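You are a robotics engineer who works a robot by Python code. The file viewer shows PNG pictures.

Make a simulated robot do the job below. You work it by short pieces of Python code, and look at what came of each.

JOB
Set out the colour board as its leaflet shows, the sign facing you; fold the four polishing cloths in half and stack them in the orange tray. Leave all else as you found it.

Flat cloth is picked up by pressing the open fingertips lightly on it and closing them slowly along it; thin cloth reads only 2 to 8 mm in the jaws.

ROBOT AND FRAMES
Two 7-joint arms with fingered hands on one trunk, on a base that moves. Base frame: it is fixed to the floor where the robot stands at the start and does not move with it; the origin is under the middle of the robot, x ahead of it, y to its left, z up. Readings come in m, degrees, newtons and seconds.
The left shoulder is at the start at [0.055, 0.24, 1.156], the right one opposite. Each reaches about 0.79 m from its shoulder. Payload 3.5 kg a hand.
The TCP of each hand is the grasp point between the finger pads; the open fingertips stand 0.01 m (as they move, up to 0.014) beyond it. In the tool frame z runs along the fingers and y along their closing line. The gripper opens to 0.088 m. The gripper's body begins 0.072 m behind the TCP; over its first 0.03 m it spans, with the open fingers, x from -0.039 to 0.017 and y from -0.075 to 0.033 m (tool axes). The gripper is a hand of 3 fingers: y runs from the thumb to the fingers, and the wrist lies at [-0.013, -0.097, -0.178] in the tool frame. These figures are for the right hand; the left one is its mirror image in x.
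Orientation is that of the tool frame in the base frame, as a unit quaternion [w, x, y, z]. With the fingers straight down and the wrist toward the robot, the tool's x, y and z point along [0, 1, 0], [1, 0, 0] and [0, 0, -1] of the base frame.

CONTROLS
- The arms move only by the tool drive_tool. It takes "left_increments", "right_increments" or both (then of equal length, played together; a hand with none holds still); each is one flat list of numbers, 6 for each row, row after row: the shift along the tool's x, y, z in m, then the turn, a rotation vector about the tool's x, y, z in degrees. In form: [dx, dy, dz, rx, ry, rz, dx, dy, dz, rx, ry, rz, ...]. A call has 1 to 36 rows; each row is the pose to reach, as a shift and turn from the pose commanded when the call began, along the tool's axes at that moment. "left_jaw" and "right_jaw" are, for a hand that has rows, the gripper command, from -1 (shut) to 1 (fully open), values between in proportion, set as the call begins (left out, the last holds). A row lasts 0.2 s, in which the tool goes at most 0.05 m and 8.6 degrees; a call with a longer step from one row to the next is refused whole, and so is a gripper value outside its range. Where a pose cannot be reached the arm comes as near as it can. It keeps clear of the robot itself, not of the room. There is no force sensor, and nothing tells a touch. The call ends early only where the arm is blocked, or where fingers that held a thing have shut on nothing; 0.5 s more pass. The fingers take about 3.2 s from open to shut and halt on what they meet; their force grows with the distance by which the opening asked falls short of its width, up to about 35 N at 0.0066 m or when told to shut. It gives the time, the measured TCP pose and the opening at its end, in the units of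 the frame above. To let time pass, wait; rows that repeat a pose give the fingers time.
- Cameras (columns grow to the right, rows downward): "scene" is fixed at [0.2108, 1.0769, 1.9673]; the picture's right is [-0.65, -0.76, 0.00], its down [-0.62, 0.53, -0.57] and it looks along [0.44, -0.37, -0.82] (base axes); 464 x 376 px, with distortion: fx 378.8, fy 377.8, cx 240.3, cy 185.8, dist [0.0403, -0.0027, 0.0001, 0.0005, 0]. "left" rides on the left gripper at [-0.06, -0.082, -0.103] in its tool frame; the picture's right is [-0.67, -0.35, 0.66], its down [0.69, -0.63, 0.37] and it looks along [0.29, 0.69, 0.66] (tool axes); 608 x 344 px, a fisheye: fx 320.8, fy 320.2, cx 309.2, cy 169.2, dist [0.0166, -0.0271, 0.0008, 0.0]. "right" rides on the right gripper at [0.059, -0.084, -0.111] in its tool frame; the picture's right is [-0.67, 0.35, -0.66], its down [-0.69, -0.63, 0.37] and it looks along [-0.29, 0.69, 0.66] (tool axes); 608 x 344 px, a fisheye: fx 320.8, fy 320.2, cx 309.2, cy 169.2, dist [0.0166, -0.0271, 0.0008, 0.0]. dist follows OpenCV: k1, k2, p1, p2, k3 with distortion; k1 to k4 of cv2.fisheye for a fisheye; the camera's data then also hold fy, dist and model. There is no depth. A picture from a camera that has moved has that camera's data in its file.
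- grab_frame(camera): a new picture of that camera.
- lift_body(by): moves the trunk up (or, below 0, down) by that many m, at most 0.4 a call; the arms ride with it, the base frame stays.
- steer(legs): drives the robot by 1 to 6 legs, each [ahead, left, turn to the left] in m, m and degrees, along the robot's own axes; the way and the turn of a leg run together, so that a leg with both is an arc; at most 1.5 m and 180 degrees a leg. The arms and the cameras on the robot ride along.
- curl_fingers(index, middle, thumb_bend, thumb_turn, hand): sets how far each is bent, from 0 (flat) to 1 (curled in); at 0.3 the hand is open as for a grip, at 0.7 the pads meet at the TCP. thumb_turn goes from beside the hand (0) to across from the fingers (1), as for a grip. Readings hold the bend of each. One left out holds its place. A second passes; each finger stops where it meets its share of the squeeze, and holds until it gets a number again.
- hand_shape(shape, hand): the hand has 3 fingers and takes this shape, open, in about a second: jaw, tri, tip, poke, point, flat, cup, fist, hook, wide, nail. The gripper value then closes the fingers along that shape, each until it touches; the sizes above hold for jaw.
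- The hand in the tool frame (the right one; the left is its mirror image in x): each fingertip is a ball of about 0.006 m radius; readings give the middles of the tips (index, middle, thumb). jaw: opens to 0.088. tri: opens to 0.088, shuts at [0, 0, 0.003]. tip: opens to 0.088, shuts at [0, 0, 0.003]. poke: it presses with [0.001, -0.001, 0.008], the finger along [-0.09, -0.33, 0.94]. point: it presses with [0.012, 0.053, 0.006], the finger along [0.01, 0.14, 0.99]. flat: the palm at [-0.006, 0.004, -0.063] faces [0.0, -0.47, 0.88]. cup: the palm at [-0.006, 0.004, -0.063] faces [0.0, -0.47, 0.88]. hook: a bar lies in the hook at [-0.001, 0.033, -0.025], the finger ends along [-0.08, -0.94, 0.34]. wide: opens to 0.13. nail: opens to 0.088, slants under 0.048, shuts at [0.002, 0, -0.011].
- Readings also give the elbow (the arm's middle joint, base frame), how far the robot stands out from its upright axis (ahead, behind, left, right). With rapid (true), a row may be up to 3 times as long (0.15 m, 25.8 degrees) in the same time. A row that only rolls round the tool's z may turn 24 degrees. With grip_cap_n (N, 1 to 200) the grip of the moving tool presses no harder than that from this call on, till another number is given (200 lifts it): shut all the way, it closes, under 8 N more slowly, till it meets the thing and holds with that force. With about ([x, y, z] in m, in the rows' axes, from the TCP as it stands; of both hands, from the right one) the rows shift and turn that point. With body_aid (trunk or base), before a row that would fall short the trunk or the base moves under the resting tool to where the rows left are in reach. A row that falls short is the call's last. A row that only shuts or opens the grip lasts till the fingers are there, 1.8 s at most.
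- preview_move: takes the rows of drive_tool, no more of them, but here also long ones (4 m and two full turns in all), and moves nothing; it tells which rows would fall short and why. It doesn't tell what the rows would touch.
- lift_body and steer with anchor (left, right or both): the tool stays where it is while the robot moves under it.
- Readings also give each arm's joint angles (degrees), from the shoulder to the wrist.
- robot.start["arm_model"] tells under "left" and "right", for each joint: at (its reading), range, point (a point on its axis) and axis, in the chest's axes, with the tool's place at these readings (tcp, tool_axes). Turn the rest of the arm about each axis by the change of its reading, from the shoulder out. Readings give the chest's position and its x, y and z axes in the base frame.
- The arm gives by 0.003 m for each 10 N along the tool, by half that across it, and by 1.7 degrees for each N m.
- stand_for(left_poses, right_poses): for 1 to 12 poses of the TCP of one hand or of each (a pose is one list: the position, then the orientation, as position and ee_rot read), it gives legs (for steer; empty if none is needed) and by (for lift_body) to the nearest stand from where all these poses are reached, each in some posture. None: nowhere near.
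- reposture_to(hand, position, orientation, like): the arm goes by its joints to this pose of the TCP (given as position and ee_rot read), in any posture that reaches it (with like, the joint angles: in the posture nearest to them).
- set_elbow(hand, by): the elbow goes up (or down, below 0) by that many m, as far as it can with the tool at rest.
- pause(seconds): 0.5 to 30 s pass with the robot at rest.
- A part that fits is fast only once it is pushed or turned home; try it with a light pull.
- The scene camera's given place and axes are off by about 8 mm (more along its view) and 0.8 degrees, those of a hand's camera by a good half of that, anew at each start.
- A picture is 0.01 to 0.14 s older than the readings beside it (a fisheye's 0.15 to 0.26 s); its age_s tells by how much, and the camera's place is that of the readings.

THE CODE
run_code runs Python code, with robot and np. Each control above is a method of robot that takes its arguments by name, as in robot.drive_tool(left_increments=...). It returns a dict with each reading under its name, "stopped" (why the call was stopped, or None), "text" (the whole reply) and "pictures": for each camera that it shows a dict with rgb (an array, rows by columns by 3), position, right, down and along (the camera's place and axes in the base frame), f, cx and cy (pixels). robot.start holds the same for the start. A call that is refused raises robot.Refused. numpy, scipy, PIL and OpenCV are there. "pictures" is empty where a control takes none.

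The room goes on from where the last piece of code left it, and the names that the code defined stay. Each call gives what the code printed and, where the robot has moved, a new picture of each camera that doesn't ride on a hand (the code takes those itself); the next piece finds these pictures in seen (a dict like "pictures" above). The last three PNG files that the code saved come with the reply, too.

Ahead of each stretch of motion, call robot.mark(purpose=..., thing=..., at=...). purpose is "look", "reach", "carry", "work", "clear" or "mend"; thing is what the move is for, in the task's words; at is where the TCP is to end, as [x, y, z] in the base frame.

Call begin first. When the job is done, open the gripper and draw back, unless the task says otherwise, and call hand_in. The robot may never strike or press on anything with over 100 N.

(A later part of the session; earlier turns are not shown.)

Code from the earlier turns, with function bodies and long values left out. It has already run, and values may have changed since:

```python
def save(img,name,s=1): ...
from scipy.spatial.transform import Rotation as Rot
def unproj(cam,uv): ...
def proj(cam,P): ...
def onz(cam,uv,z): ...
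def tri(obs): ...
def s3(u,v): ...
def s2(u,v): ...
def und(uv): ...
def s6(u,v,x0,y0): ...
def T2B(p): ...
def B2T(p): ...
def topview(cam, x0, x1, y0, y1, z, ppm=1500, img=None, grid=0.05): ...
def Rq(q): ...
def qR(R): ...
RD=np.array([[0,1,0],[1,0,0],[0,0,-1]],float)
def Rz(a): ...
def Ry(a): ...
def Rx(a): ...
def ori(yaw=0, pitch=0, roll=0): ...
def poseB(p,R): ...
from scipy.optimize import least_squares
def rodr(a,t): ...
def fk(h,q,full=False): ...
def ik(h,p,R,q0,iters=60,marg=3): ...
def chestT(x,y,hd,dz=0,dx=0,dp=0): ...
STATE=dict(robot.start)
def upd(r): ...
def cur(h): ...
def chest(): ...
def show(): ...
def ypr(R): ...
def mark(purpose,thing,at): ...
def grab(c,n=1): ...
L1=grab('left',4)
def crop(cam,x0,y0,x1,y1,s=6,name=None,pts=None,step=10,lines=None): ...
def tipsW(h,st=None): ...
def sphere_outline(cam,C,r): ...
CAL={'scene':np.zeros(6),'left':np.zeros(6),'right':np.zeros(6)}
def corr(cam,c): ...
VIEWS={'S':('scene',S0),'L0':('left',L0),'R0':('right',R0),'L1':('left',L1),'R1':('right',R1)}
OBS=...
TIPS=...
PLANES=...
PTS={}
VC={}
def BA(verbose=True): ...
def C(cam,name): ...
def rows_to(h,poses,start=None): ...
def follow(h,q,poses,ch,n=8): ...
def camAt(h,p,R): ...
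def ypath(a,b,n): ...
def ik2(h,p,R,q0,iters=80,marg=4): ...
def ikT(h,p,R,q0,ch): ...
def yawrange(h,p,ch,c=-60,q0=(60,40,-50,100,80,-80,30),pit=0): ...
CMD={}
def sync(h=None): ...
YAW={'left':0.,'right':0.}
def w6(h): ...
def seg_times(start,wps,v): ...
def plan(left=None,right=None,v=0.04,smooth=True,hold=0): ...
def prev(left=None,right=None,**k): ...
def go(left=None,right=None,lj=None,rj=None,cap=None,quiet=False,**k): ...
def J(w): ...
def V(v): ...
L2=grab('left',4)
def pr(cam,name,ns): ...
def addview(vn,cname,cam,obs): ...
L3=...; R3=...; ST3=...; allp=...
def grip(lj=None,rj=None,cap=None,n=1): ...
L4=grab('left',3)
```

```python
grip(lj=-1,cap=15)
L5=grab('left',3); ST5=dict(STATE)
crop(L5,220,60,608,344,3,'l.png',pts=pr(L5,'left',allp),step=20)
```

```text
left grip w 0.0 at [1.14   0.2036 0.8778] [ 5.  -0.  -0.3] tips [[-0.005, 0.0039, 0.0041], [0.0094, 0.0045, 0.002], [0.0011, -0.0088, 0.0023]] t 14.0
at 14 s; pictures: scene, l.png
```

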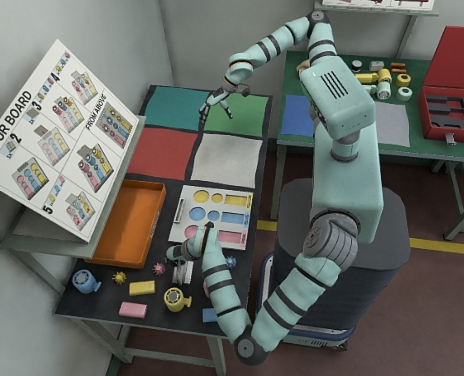

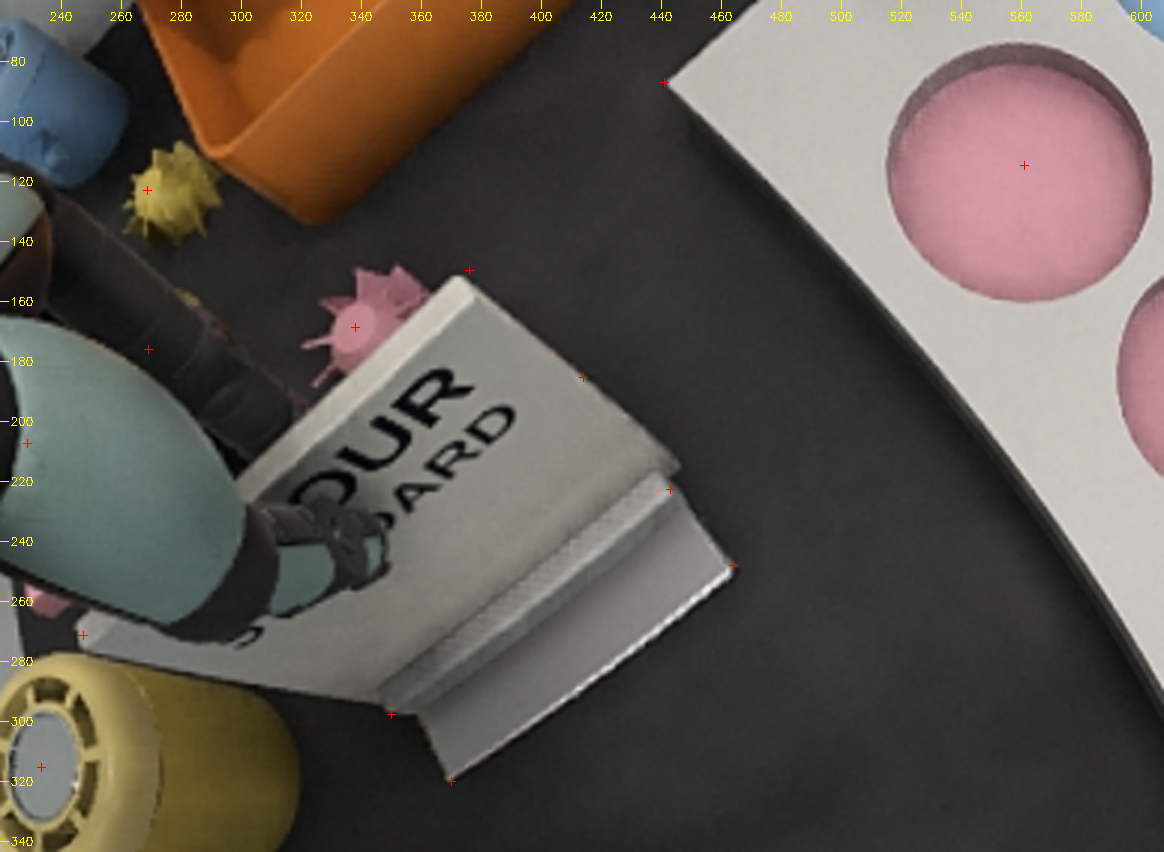

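```python
mark('carry','the sign',[1.196,-0.011,0.918])
go(left=[(1.1398,0.2033,0.898,4.6,0,0,V(0.008)),(1.1398,0.2033,0.925,4.6,0,0)],v=0.02)
L6=grab('left',3); ST6=dict(STATE); print(STATE['left_fingertips'])
crop(L6,220,60,608,344,3,'l.png',pts=pr(L6,'left',allp),step=20)
```

```text
left at [1.1399 0.2029 0.925 ] [ 4.9 -0.  -0.3] err mm [ 0.1 -0.4 -0. ] w 0.0 q [  43.   55.  -35.  126.   73. -113.  102.] elb [0.9  0.45 1.03] t 15.5
[[-0.005, 0.0039, 0.0041], [0.0088, 0.0046, 0.0024], [-0.0009, -0.0094, 0.0023]]
at 16 s; pictures: scene, l.png
```

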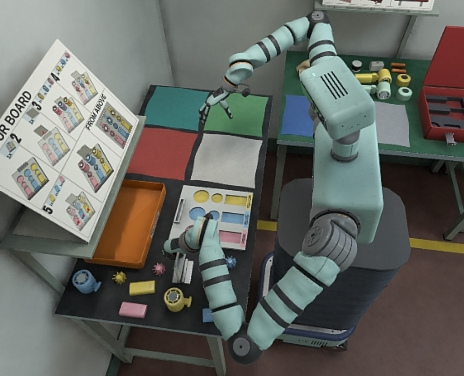

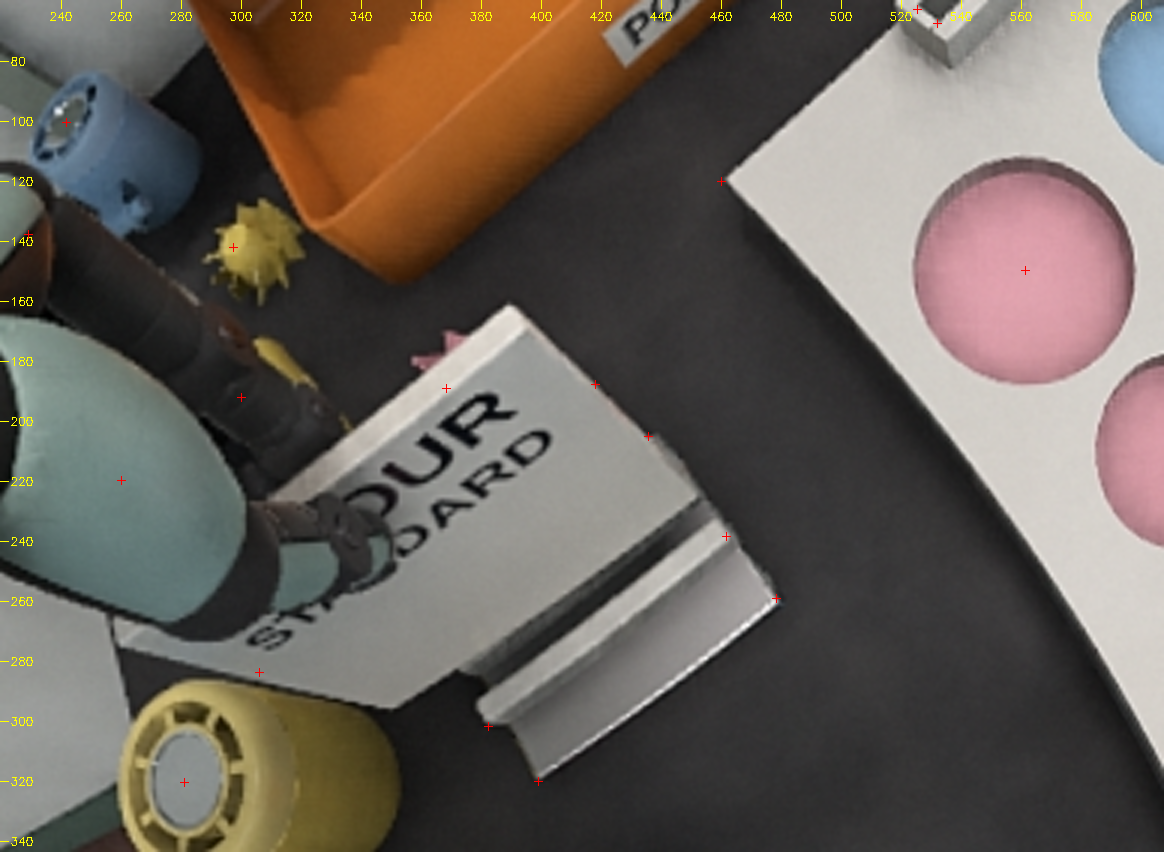

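```python
def triT(obs):
    X,e=tri(obs); return B2T(X),np.round(e,1).tolist()
def CV(v): return corr(VIEWS[v][1],CAL[VIEWS[v][0]]+VC.get(v,np.zeros(6)))
print('TRB',triT([(CV('L3'),(416,182.3)),(CV('L2'),(533,39.8)),(CV('R1'),(78.7,93.8))]))
print('TRF',triT([(CV('L3'),(422.2,187.5)),(CV('L2'),(539,43.7)),(CV('R1'),(73.7,98.3))]))
print('BRF',triT([(CV('L3'),(463.5,224.5)),(CV('R1'),(68,145))]))
print('BLF',triT([(CV('L2'),(493,185)),(CV('L1'),(457.5,120.5))]))
crop(L6,240,140,480,320,5,'l.png')
R6=grab('right',3); crop(R6,0,0,220,130,6,'r.png')
S6=grab('scene',3); crop(S6,150,210,250,300,10,'s.png')
```

```text
TRB (array([1.1452, 0.159 , 0.8966]), [[0.2, -0.2], [-0.2, -0.0], [-0.2, 0.0]])
TRF (array([1.14  , 0.1585, 0.8955]), [[-0.1, 1.1], [0.0, -0.3], [0.5, -0.0]])
BRF (array([1.1405, 0.1588, 0.8061]), [[0.1, 0.1], [0.1, -0.1]])
BLF (array([1.1312, 0.2479, 0.8097]), [[0.3, -0.2], [-0.2, 0.2]])
at 16 s; pictures: l.png, r.png, s.png
```

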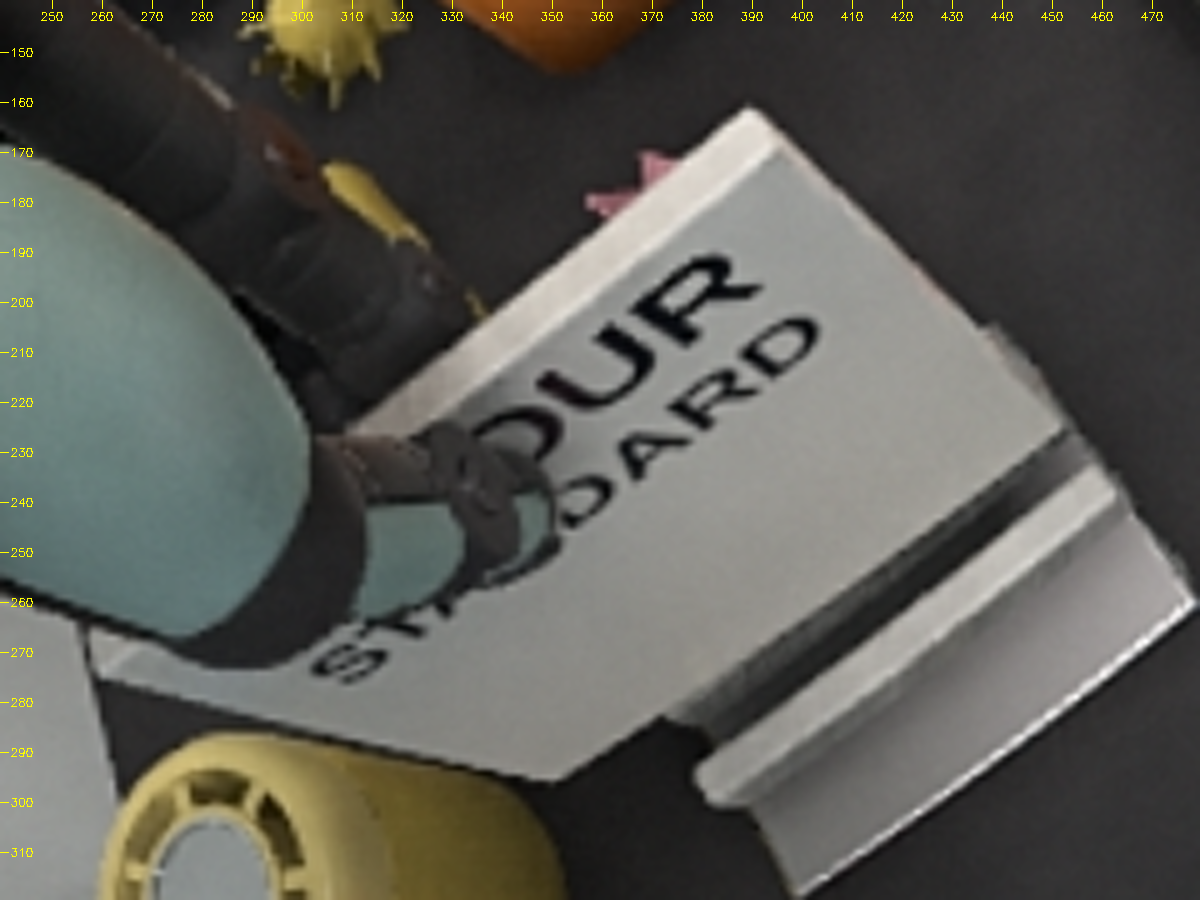

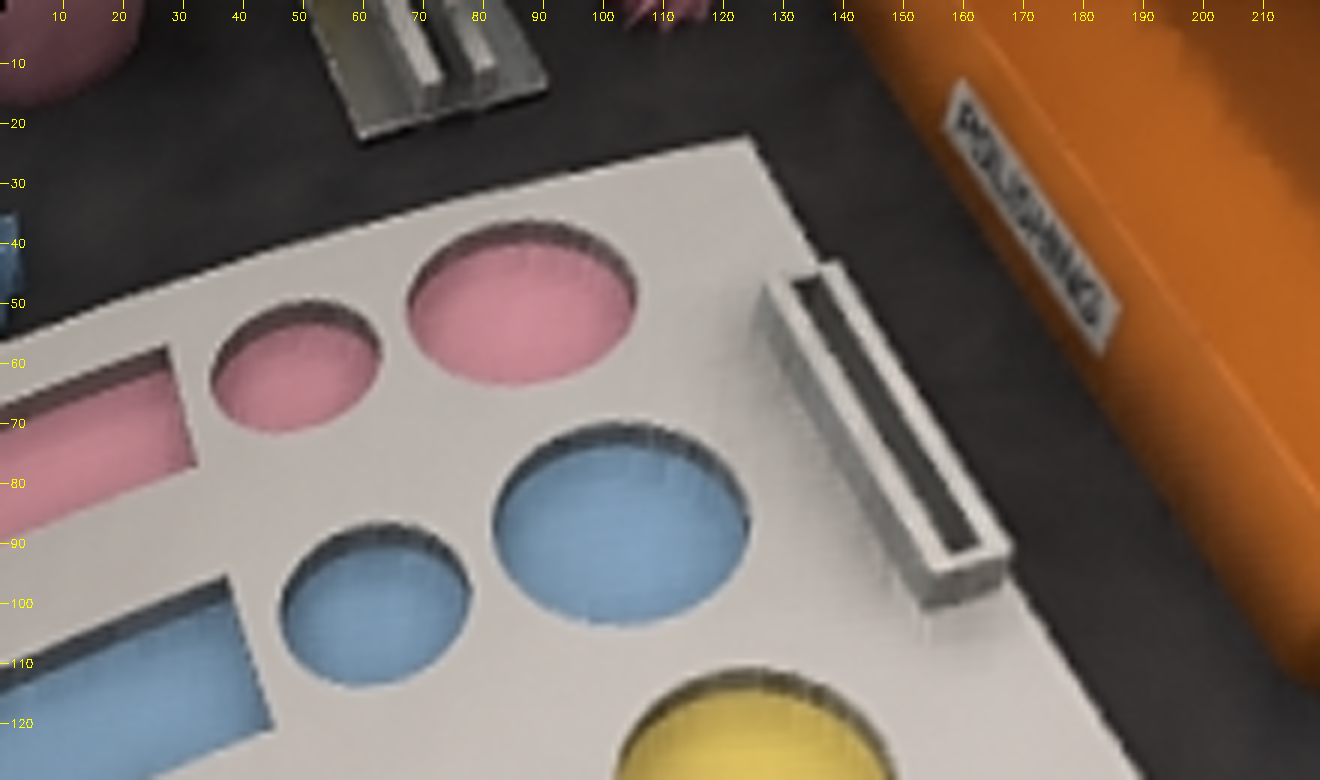

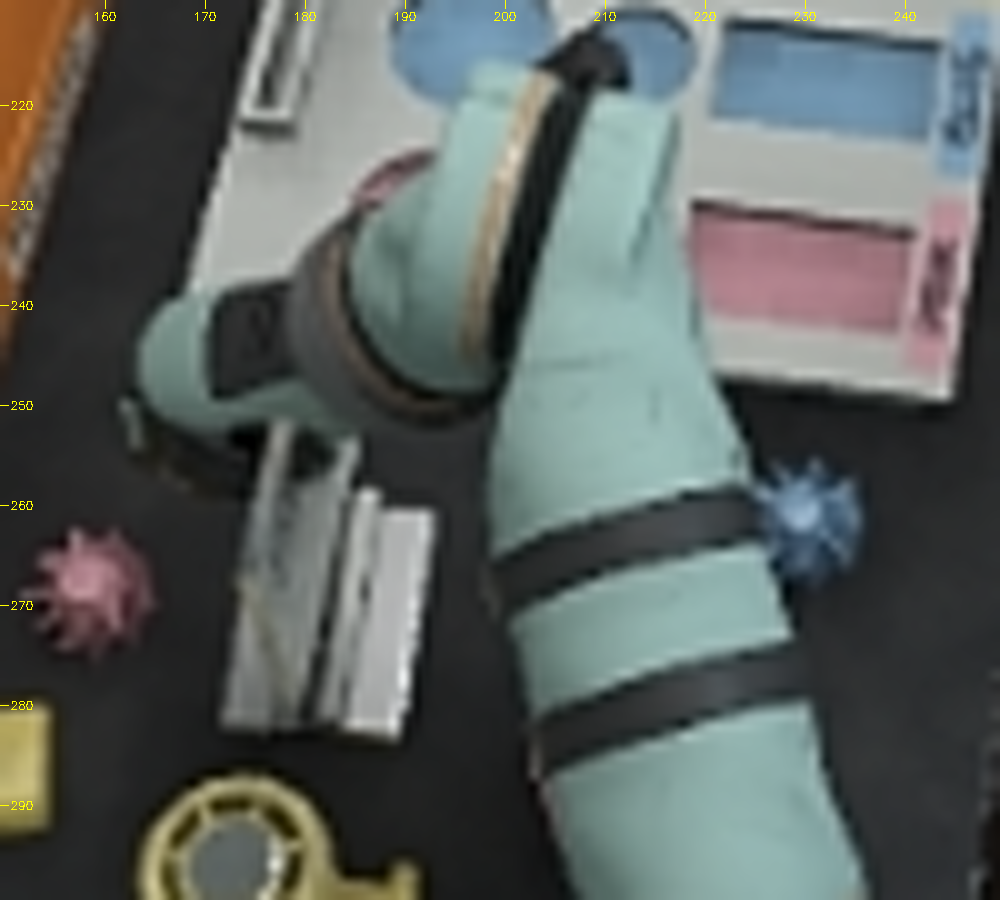

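```python
# sign frame: origin bottom centre, x back, y left, z up
SW,SH,STK=0.0897,0.09,0.0052
SG={'TRB':(STK/2,-SW/2,SH),'TRF':(-STK/2,-SW/2,SH),'TLF':(-STK/2,SW/2,SH),'TLB':(STK/2,SW/2,SH),'BLF':(-STK/2,SW/2,0),'BRF':(-STK/2,-SW/2,0),'BRB':(STK/2,-SW/2,0),'BLB':(STK/2,SW/2,0)}
def fitpose(obs,model,x0):
    def f(x):
        Rm=Rot.from_euler('ZYX',x[3:],degrees=True).as_matrix(); r=[]
        for cam,n,uv in obs: r.append(proj(cam,T2B(x[:3]+Rm@np.array(model[n])))[0]-uv)
        return np.concatenate(r)
    s=least_squares(f,x0,x_scale=[.001]*3+[1]*3); print('pose',s.x,'res',s.fun.round(1)); return s.x
c6=C(L6,'left')
x=fitpose([(c6,'TRB',(389.6,160.3)),(c6,'TRF',(395.8,167.7)),(c6,'TLF',(259.5,275)),(c6,'BLF',(350.5,296)),(c6,'BRF',(452.5,225))],SG,[1.139,0.203,0.845,4.6,0,0])
p,Rr=cur('left'); Rm=Rot.from_euler('ZYX',x[3:],degrees=True).as_matrix()
print('bottom in tool',Rr.T@(x[:3]-p),'top in tool',Rr.T@(x[:3]+Rm@[0,0,SH]-p))
```

```text
pose [1.136  0.2054 0.8437 1.5793 1.368  2.2246] res [ 0.4  0.1 -0.3  0.2 -0.1 -0.2  0.1  0.3 -0.1 -0.4]
bottom in tool [ 0.0032 -0.0036  0.0813] top in tool [-0.0008 -0.0017 -0.0086]
at 16 s; pictures: none, as the robot has not moved
```

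```python
L6b=grab('left',2); print('change',np.abs(L6b['rgb'].astype(int)-L6['rgb']).max(2).mean(), (np.abs(L6b['rgb'].astype(int)-L6['rgb']).max(2)>30).sum())
def handfor(x_obj,target_p,target_R,h='left'):
    p,Rr=cur(h); Rm=Rot.from_euler('ZYX',x_obj[3:],degrees=True).as_matrix()
    D=target_R@Rm.T; pc,Rc=CMD[h]
    Rn=D@Rc; pn=np.array(target_p)+D@(pc-x_obj[:3]); e=Rot.from_matrix(Rn@RD.T).as_euler('ZYX',degrees=True)
    y=e[0]+360*round((YAW[h]-e[0])/360)
    return (*pn,y,-e[1],e[2])
tg=handfor(x,(1.1941,-0.011,0.843),Rz(-0.4)); print(np.array(tg))
mark('carry','the sign',tg[:3])
go(left=[(1.15,0.16,0.937),(tg[0],0.02,0.937)+tg[3:],tg+(V(0.015),)],v=0.035)
L7=grab('left',3); R7=grab('right',3); ST7=dict(STATE)
crop(L7,240,140,490,330,5,'l.png',pts=pr(L7,'left',['slBL','slFL','slBR','slFR'])); crop(R7,80,0,220,130,9,'r.png',pts=pr(R7,'right',['slBL','slFL','slBR','slFR']))
```

```text
change 5.14921205630355 0
[ 1.1959 -0.0101  0.9244  2.6723  1.2478 -2.2942]
left at [ 1.1974 -0.0105  0.9251] [ 2.9  1.5 -2.5] err mm [ 1.5 -0.4  0.7] w 0.0 q [  65.   22.  -51.   98.   64. -117.  111.] elb [1.   0.27 1.02] t 17.8
at 18 s; pictures: scene, l.png, r.png
```

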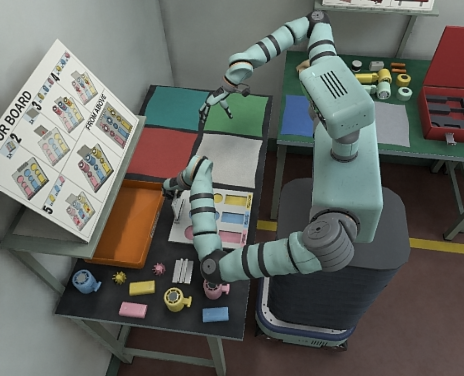

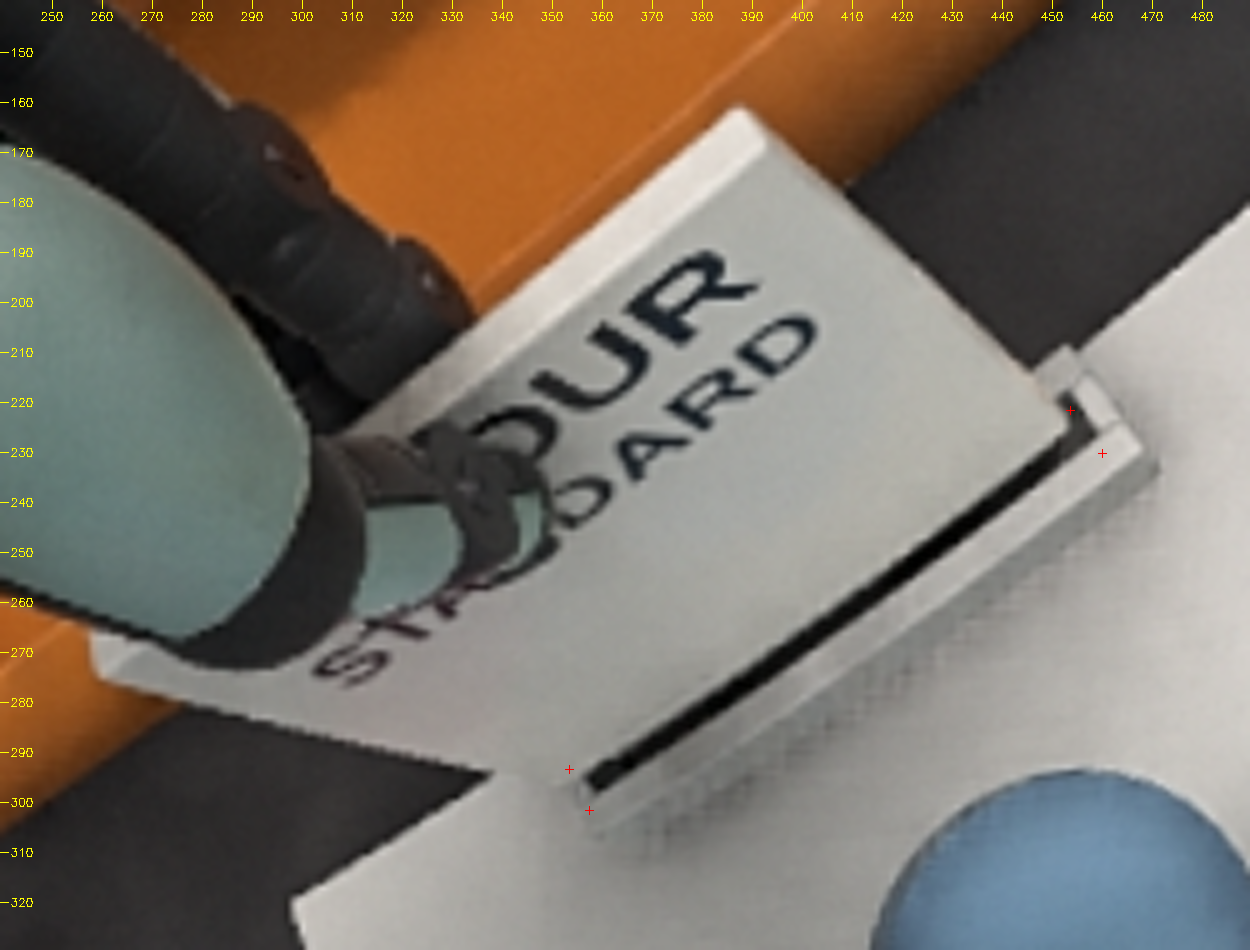

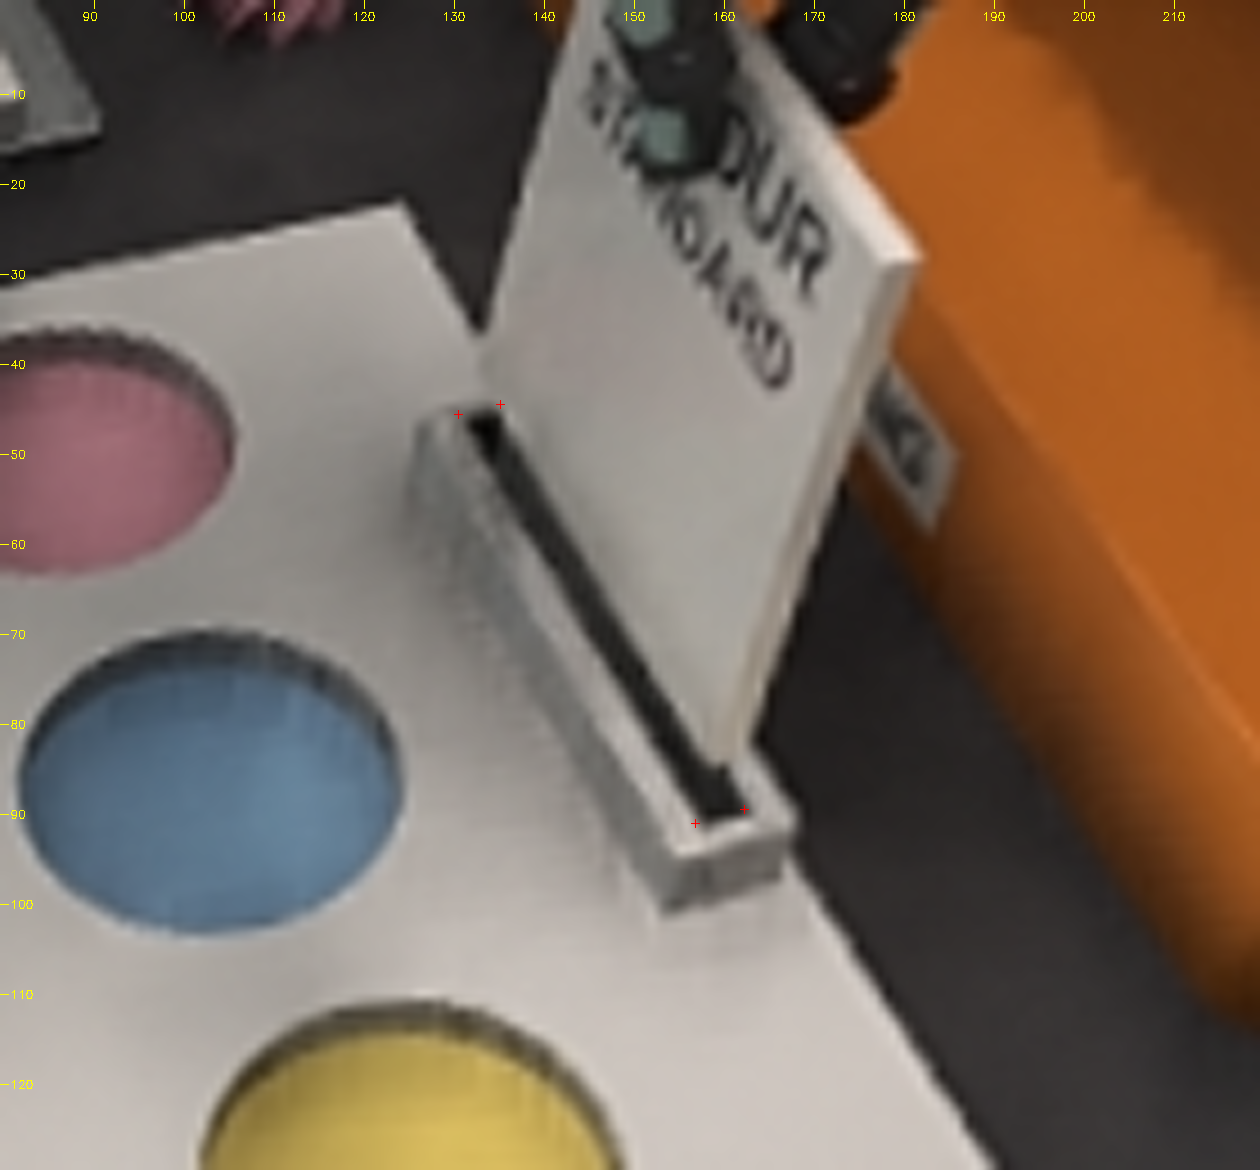

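```python
def refit(cam,name,obs,sp=0.0012,sr=0.2):
    c0=C(cam,name); P=[PTS[n] for n in obs]; U=np.array(list(obs.values()))
    f=lambda d: np.r_[(proj(corr(c0,d),P)-U).ravel()/0.4,d[:3]/sp,d[3:]/np.radians(sr)]
    s=least_squares(f,np.zeros(6),x_scale=0.001); print('refit',(s.x[:3]*1000).round(1),np.degrees(s.x[3:]).round(2),(s.fun[:-6]*0.4).round(1)); return corr(c0,s.x)
cl=refit(L7,'left',{'slBR':(453,217.7),'slFR':(458.8,226),'slFL':(358.3,298.5),'bBL':(297.5,319.5)})
cr=refit(R7,'right',{'slFL':(131.2,46),'slFR':(157.5,91),'slBR':(162.5,89.5),'bBL':(124.3,21.8)})
x=fitpose([(cl,'TRB',(387.8,160)),(cl,'TRF',(393.5,168)),(cl,'TLF',(259.5,275)),(cl,'BRF',(453.5,225)),(cr,'TRF',(177.5,29)),(cr,'TRB',(182,28)),(cr,'BRF',(159.3,84.5)),(cr,'BRB',(163,83.5))],SG,[1.194,-0.011,0.845,0,0,0])
Rm=Rot.from_euler('ZYX',x[3:],degrees=True).as_matrix()
W=lambda ns:T2B([x[:3]+Rm@np.array(SG[n]) for n in ns])
crop(L7,240,140,490,330,5,'l.png',lines=[proj(cl,W(['TRF','TLF','BLF','BRF','TRF','TRB']))]); crop(R7,80,0,220,130,9,'r.png',lines=[proj(cr,W(['TRF','TLF','BLF','BRF','TRF','TRB','BRB','BRF']))])
print(np.mean([B2T(PTS[n]) for n in ['slBL','slFL','slBR','slFR']],0))
```

```text
refit [-0.1  1.2 -2.2] [-0.15 -0.03  0.33] [-0.   0.   0.5  0.3 -0.2 -0.5 -0.3  0.3]
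refit [-0.1 -0.  -0.3] [ 0.03 -0.07 -0.05] [-0.2 -0.4 -0.1  0.1  0.3 -0.  -0.   0.2]
pose [ 1.193  -0.0101  0.8444 -0.3921  0.329  -0.2922] res [ 0.1  0.  -0.3 -0.5  0.  -0.  -0.7 -0.9 -0.4 -0.2 -0.9  0.3 -0.9  0.5 -1.1  0.5]
[ 1.1941 -0.011   0.8354]
at 18 s; pictures: l.png, r.png
```

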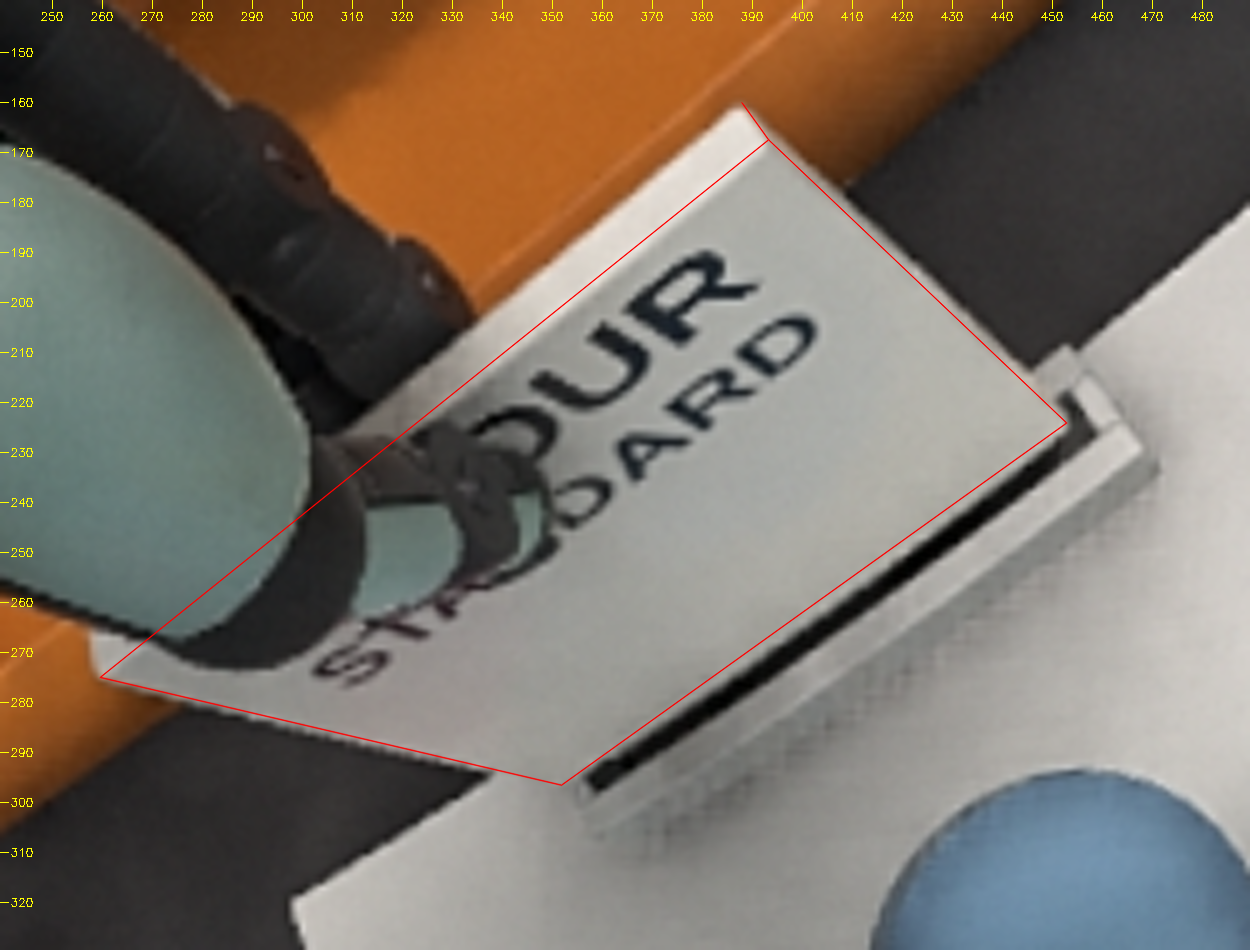

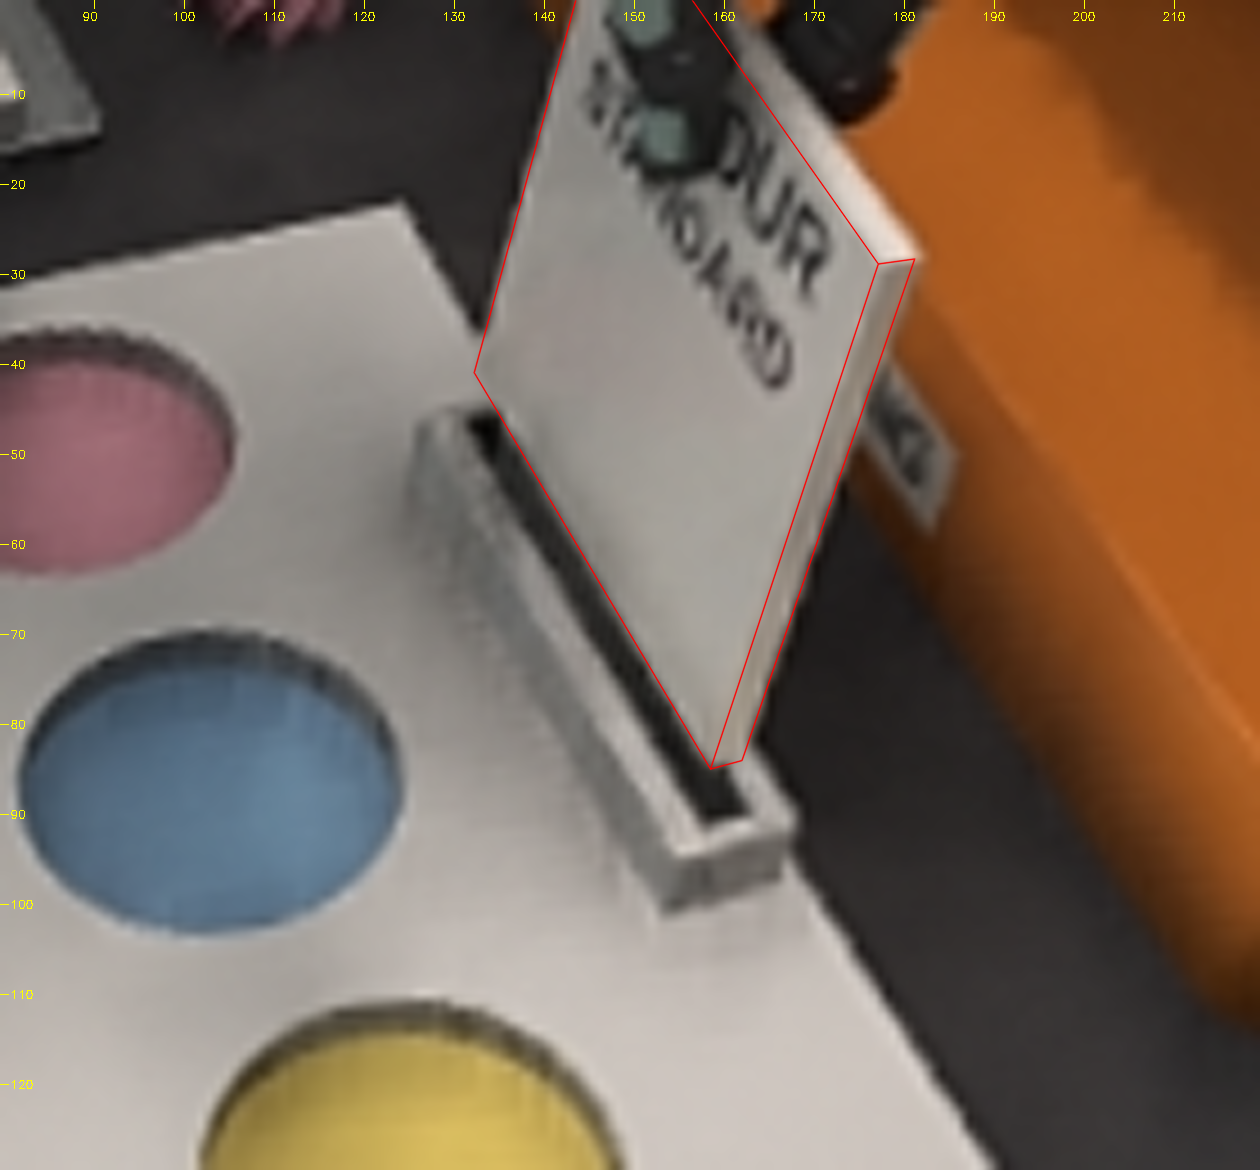

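```python
w=w6('left'); w[0]+=0.0005; w[1]-=0.0007
go(left=[(w[0],w[1],w[2]-0.004),(w[0],w[1],w[2]-0.020)],v=0.005)
L8=grab('left',3); R8=grab('right',3)
crop(L8,240,140,490,330,4,'l.png'); crop(R8,80,0,220,130,7,'r.png')
```

```text
left at [ 1.1975 -0.0117  0.9047] [ 2.9  1.6 -2.6] err mm [ 1.1 -0.9  0.3] w 0.0 q [  64.   21.  -52.   96.   60. -114.  110.] elb [0.99 0.27 1.02] t 19.1
at 19 s; pictures: scene, l.png, r.png
```

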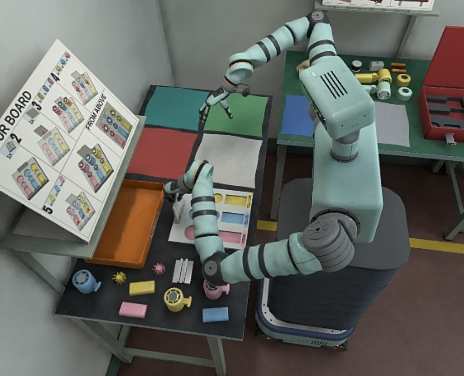

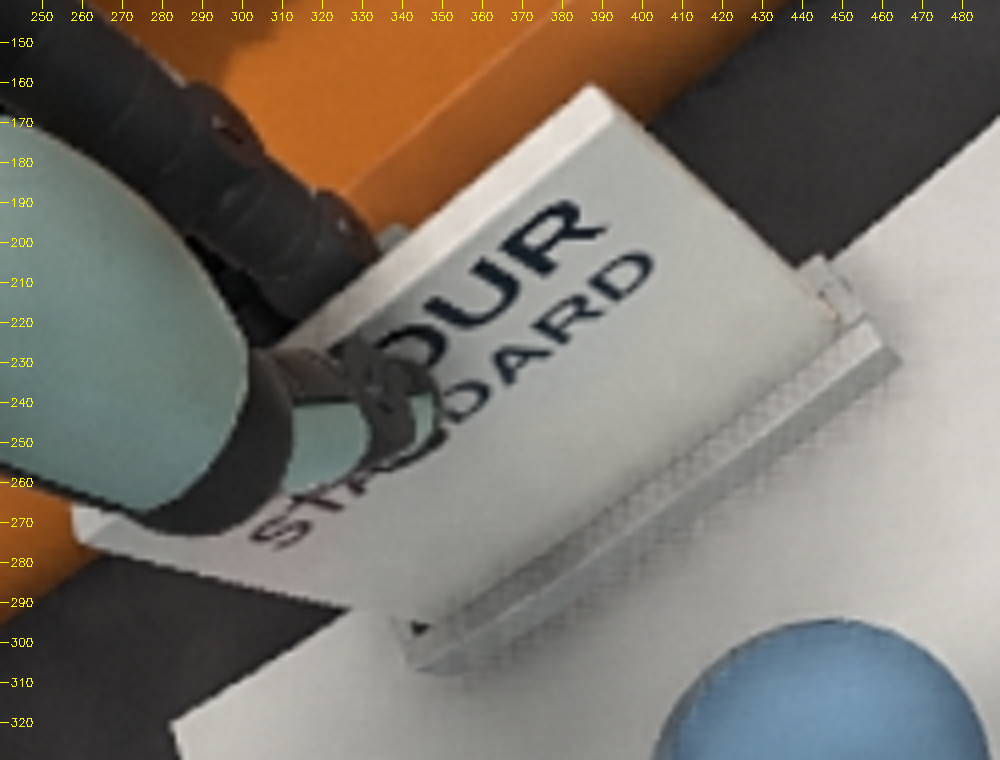

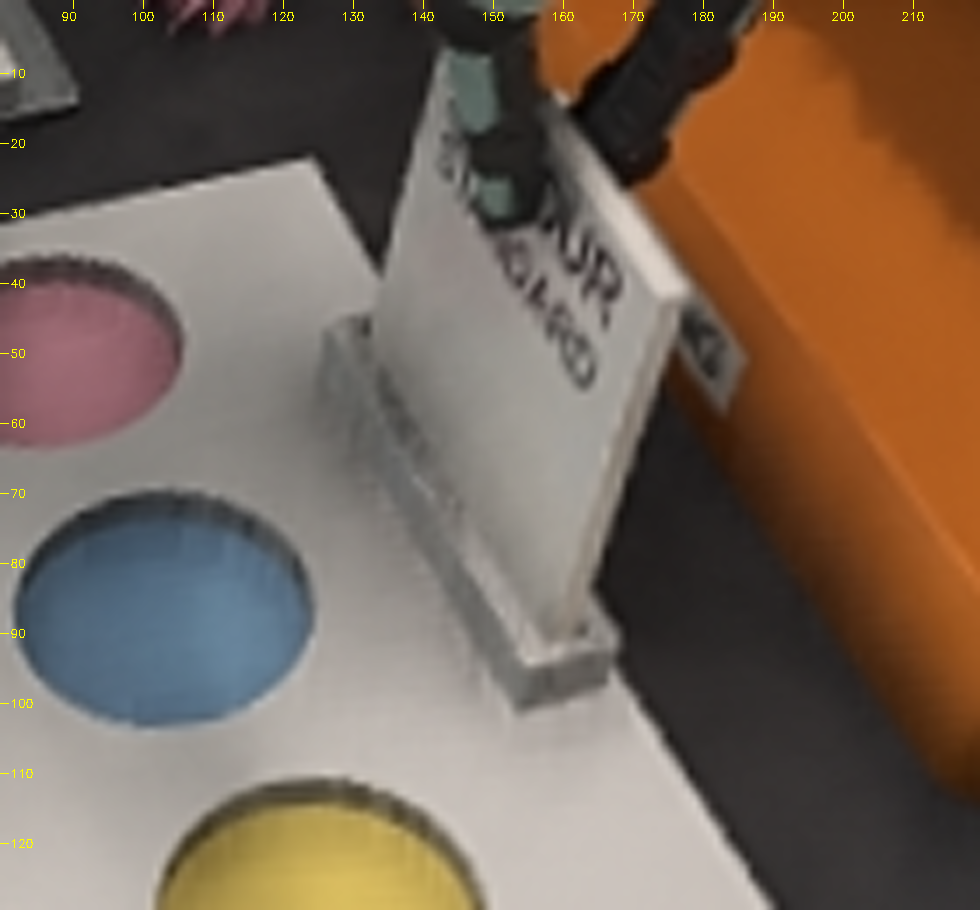

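```python
w=w6('left')
go(left=[(w[0],w[1],w[2]-0.010)],v=0.004,smooth=False)
L9=grab('left',3); R9=grab('right',3)
crop(L9,240,140,490,330,4,'l.png'); crop(R9,80,0,220,130,7,'r.png')
```

```text
left at [ 1.1971 -0.0112  0.8994] [ 2.9  1.7 -2.6] err mm [ 0.8 -0.4  5. ] w 0.0 q [  63.   21.  -53.   96.   59. -112.  109.] elb [0.99 0.27 1.01] t 20.2
at 20 s; pictures: scene, l.png, r.png
```

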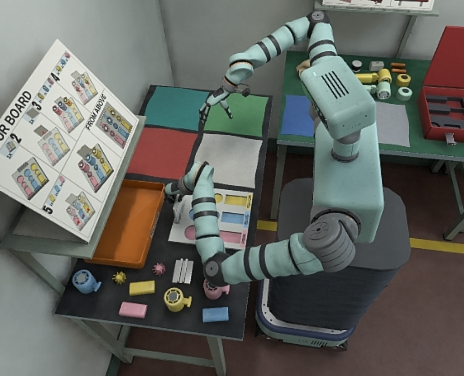

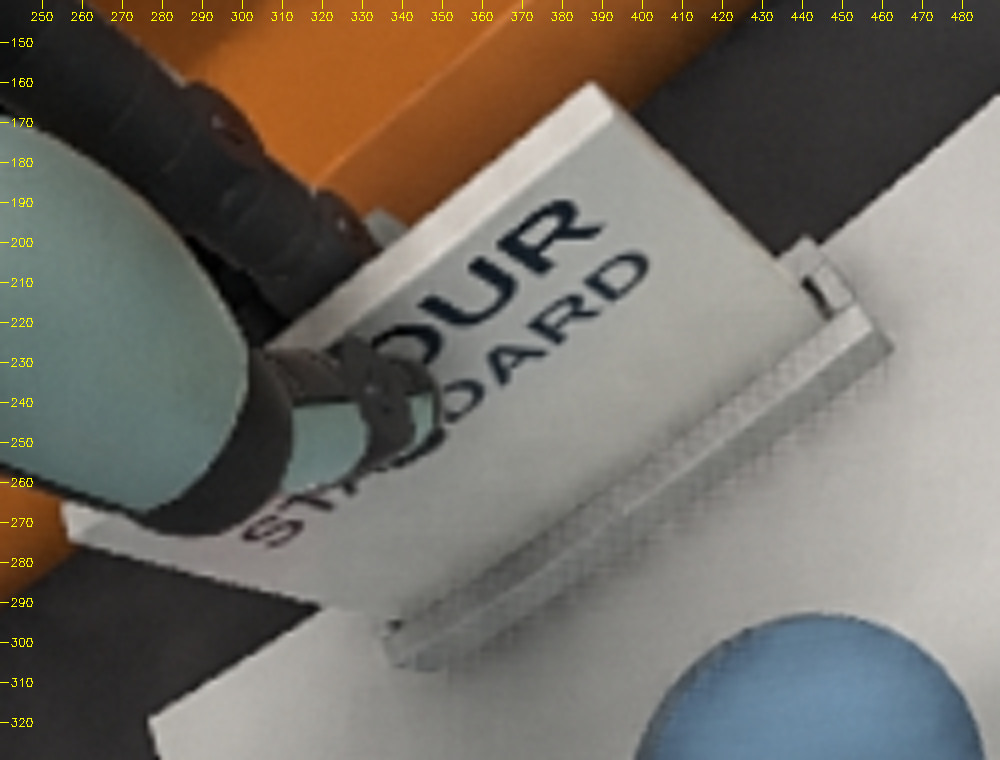

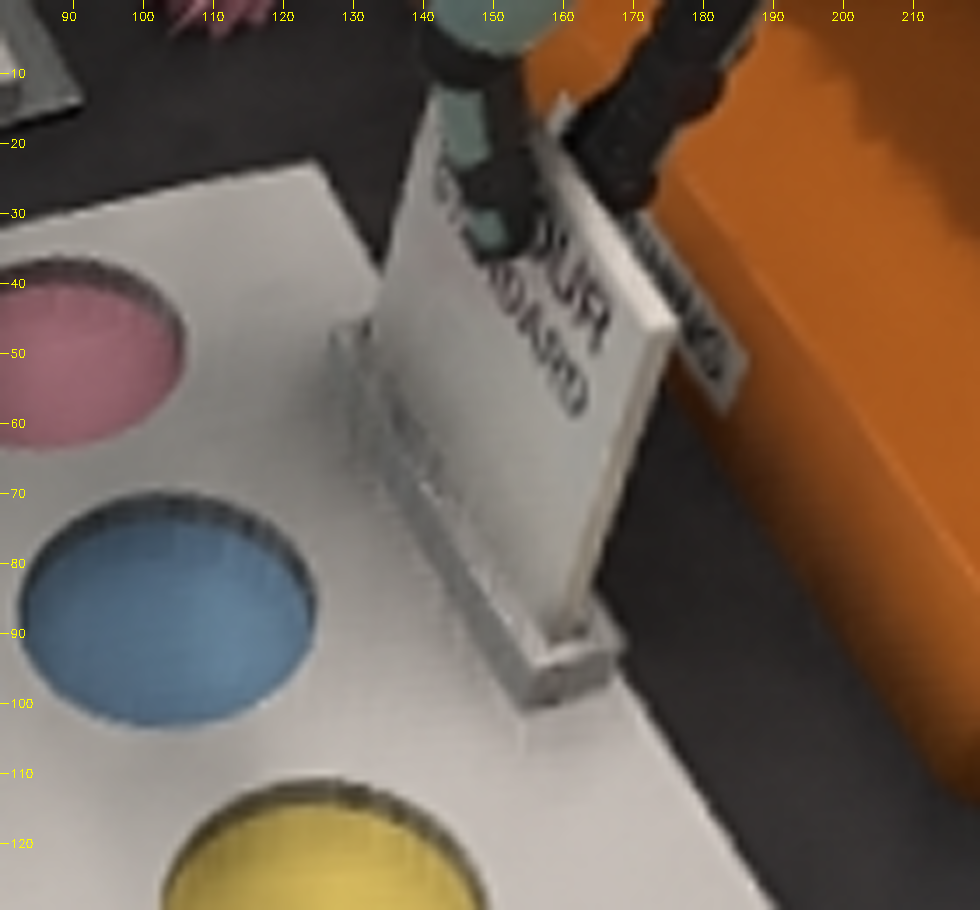

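```python
cS=CV('S')
def ang(a,b): return np.degrees(np.arctan2(b[1]-a[1],b[0]-a[0]))
for nm,cen,a,b in[('pink','phc',[(CV('L1'),(578,208)),(cS,(227.7,283.5))],[(CV('L1'),(551,239.5)),(cS,(227,293.5))]),
 ('yellow','yhc',[(CV('L1'),(442.5,166.5)),(cS,(190,296))],[(CV('L1'),(418,190.5)),(cS,(188.5,306.3))]),
 ('blue','bhc',[(CV('L1'),(322.5,44)),(cS,(100,281.5))],[(CV('L1'),(309,56.5)),(cS,(95.3,290.7))])]:
    A,ea=triT(a); B,eb=triT(b); c=B2T(PTS[cen]); print(nm,A,B,ea,eb,'neck dir',ang(c,(A+B)/2),ang(A,B)+90,np.linalg.norm(((A+B)/2-c)[:2]))
print('shelf corner',triT([(cS,s3(438,350)),(CV('L0'),s2(107,220)),(CV('R1'),s2(1122,265)),(CV('R2'),s2(1166,334))]))
print('shelf under',triT([(CV('R1'),s2(1106,270)),(CV('R2'),s2(1147,341)),(CV('L0'),s2(112,232))]))
def circ(c,r,z,n=60):
    t=np.linspace(0,2*np.pi,n); return T2B(np.c_[c[0]+r*np.cos(t),c[1]+r*np.sin(t),np.full(n,z)])
cp=B2T(PTS['phc']); cy=B2T(PTS['yhc'])
crop(L1,470,120,600,260,8,'a.png',lines=[proj(CV('L1'),circ(cp,0.026,z)) for z in(0.857,0.804)])
crop(L2,370,160,500,290,8,'b.png',lines=[proj(CV('L2'),circ(cy,0.026,z)) for z in(0.857,0.804)])
crop(R3,0,20,200,190,6,'c.png',lines=[proj(CV('R3'),circ(B2T(PTS[n]),r,z)) for n,r in[('pH',.028),('bH',.028),('yH',.028),('pW',.021),('bW',.021),('yW',.021)] for z in(0.8211,0.8151)])
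```

```text
pink [0.9831 0.2381 0.8365] [0.9819 0.2678 0.8309] [[0.2, 0.7], [-0.1, -0.1]] [[0.9, 1.7], [-0.4, -0.2]] neck dir -178.83556844651287 182.3146038399263 0.04602169558640471
yellow [1.0915 0.2916 0.8351] [1.0904 0.322  0.8348] [[-0.0, 0.1], [-0.0, -0.0]] [[0.0, 1.5], [-0.2, -0.4]] neck dir 179.63635349116464 182.09455425653618 0.046562054909972464
blue [1.3809 0.2801 0.8329] [1.3856 0.309  0.8323] [[0.0, -0.0], [-0.0, 0.0]] [[-0.2, 0.6], [-0.0, -0.3]] neck dir 167.90503473486763 170.76868897614034 0.04751577019594759
shelf corner (array([ 1.2879, -0.1468,  1.1472]), [[0.1, -0.3], [-0.9, -0.1], [0.6, 1.2], [-3.8, -0.3]])
shelf under (array([ 1.2769, -0.1362,  1.137 ]), [[-0.9, 1.1], [-5.5, 1.2], [-1.8, -1.0]])
at 20 s; pictures: a.png, b.png, c.png
```

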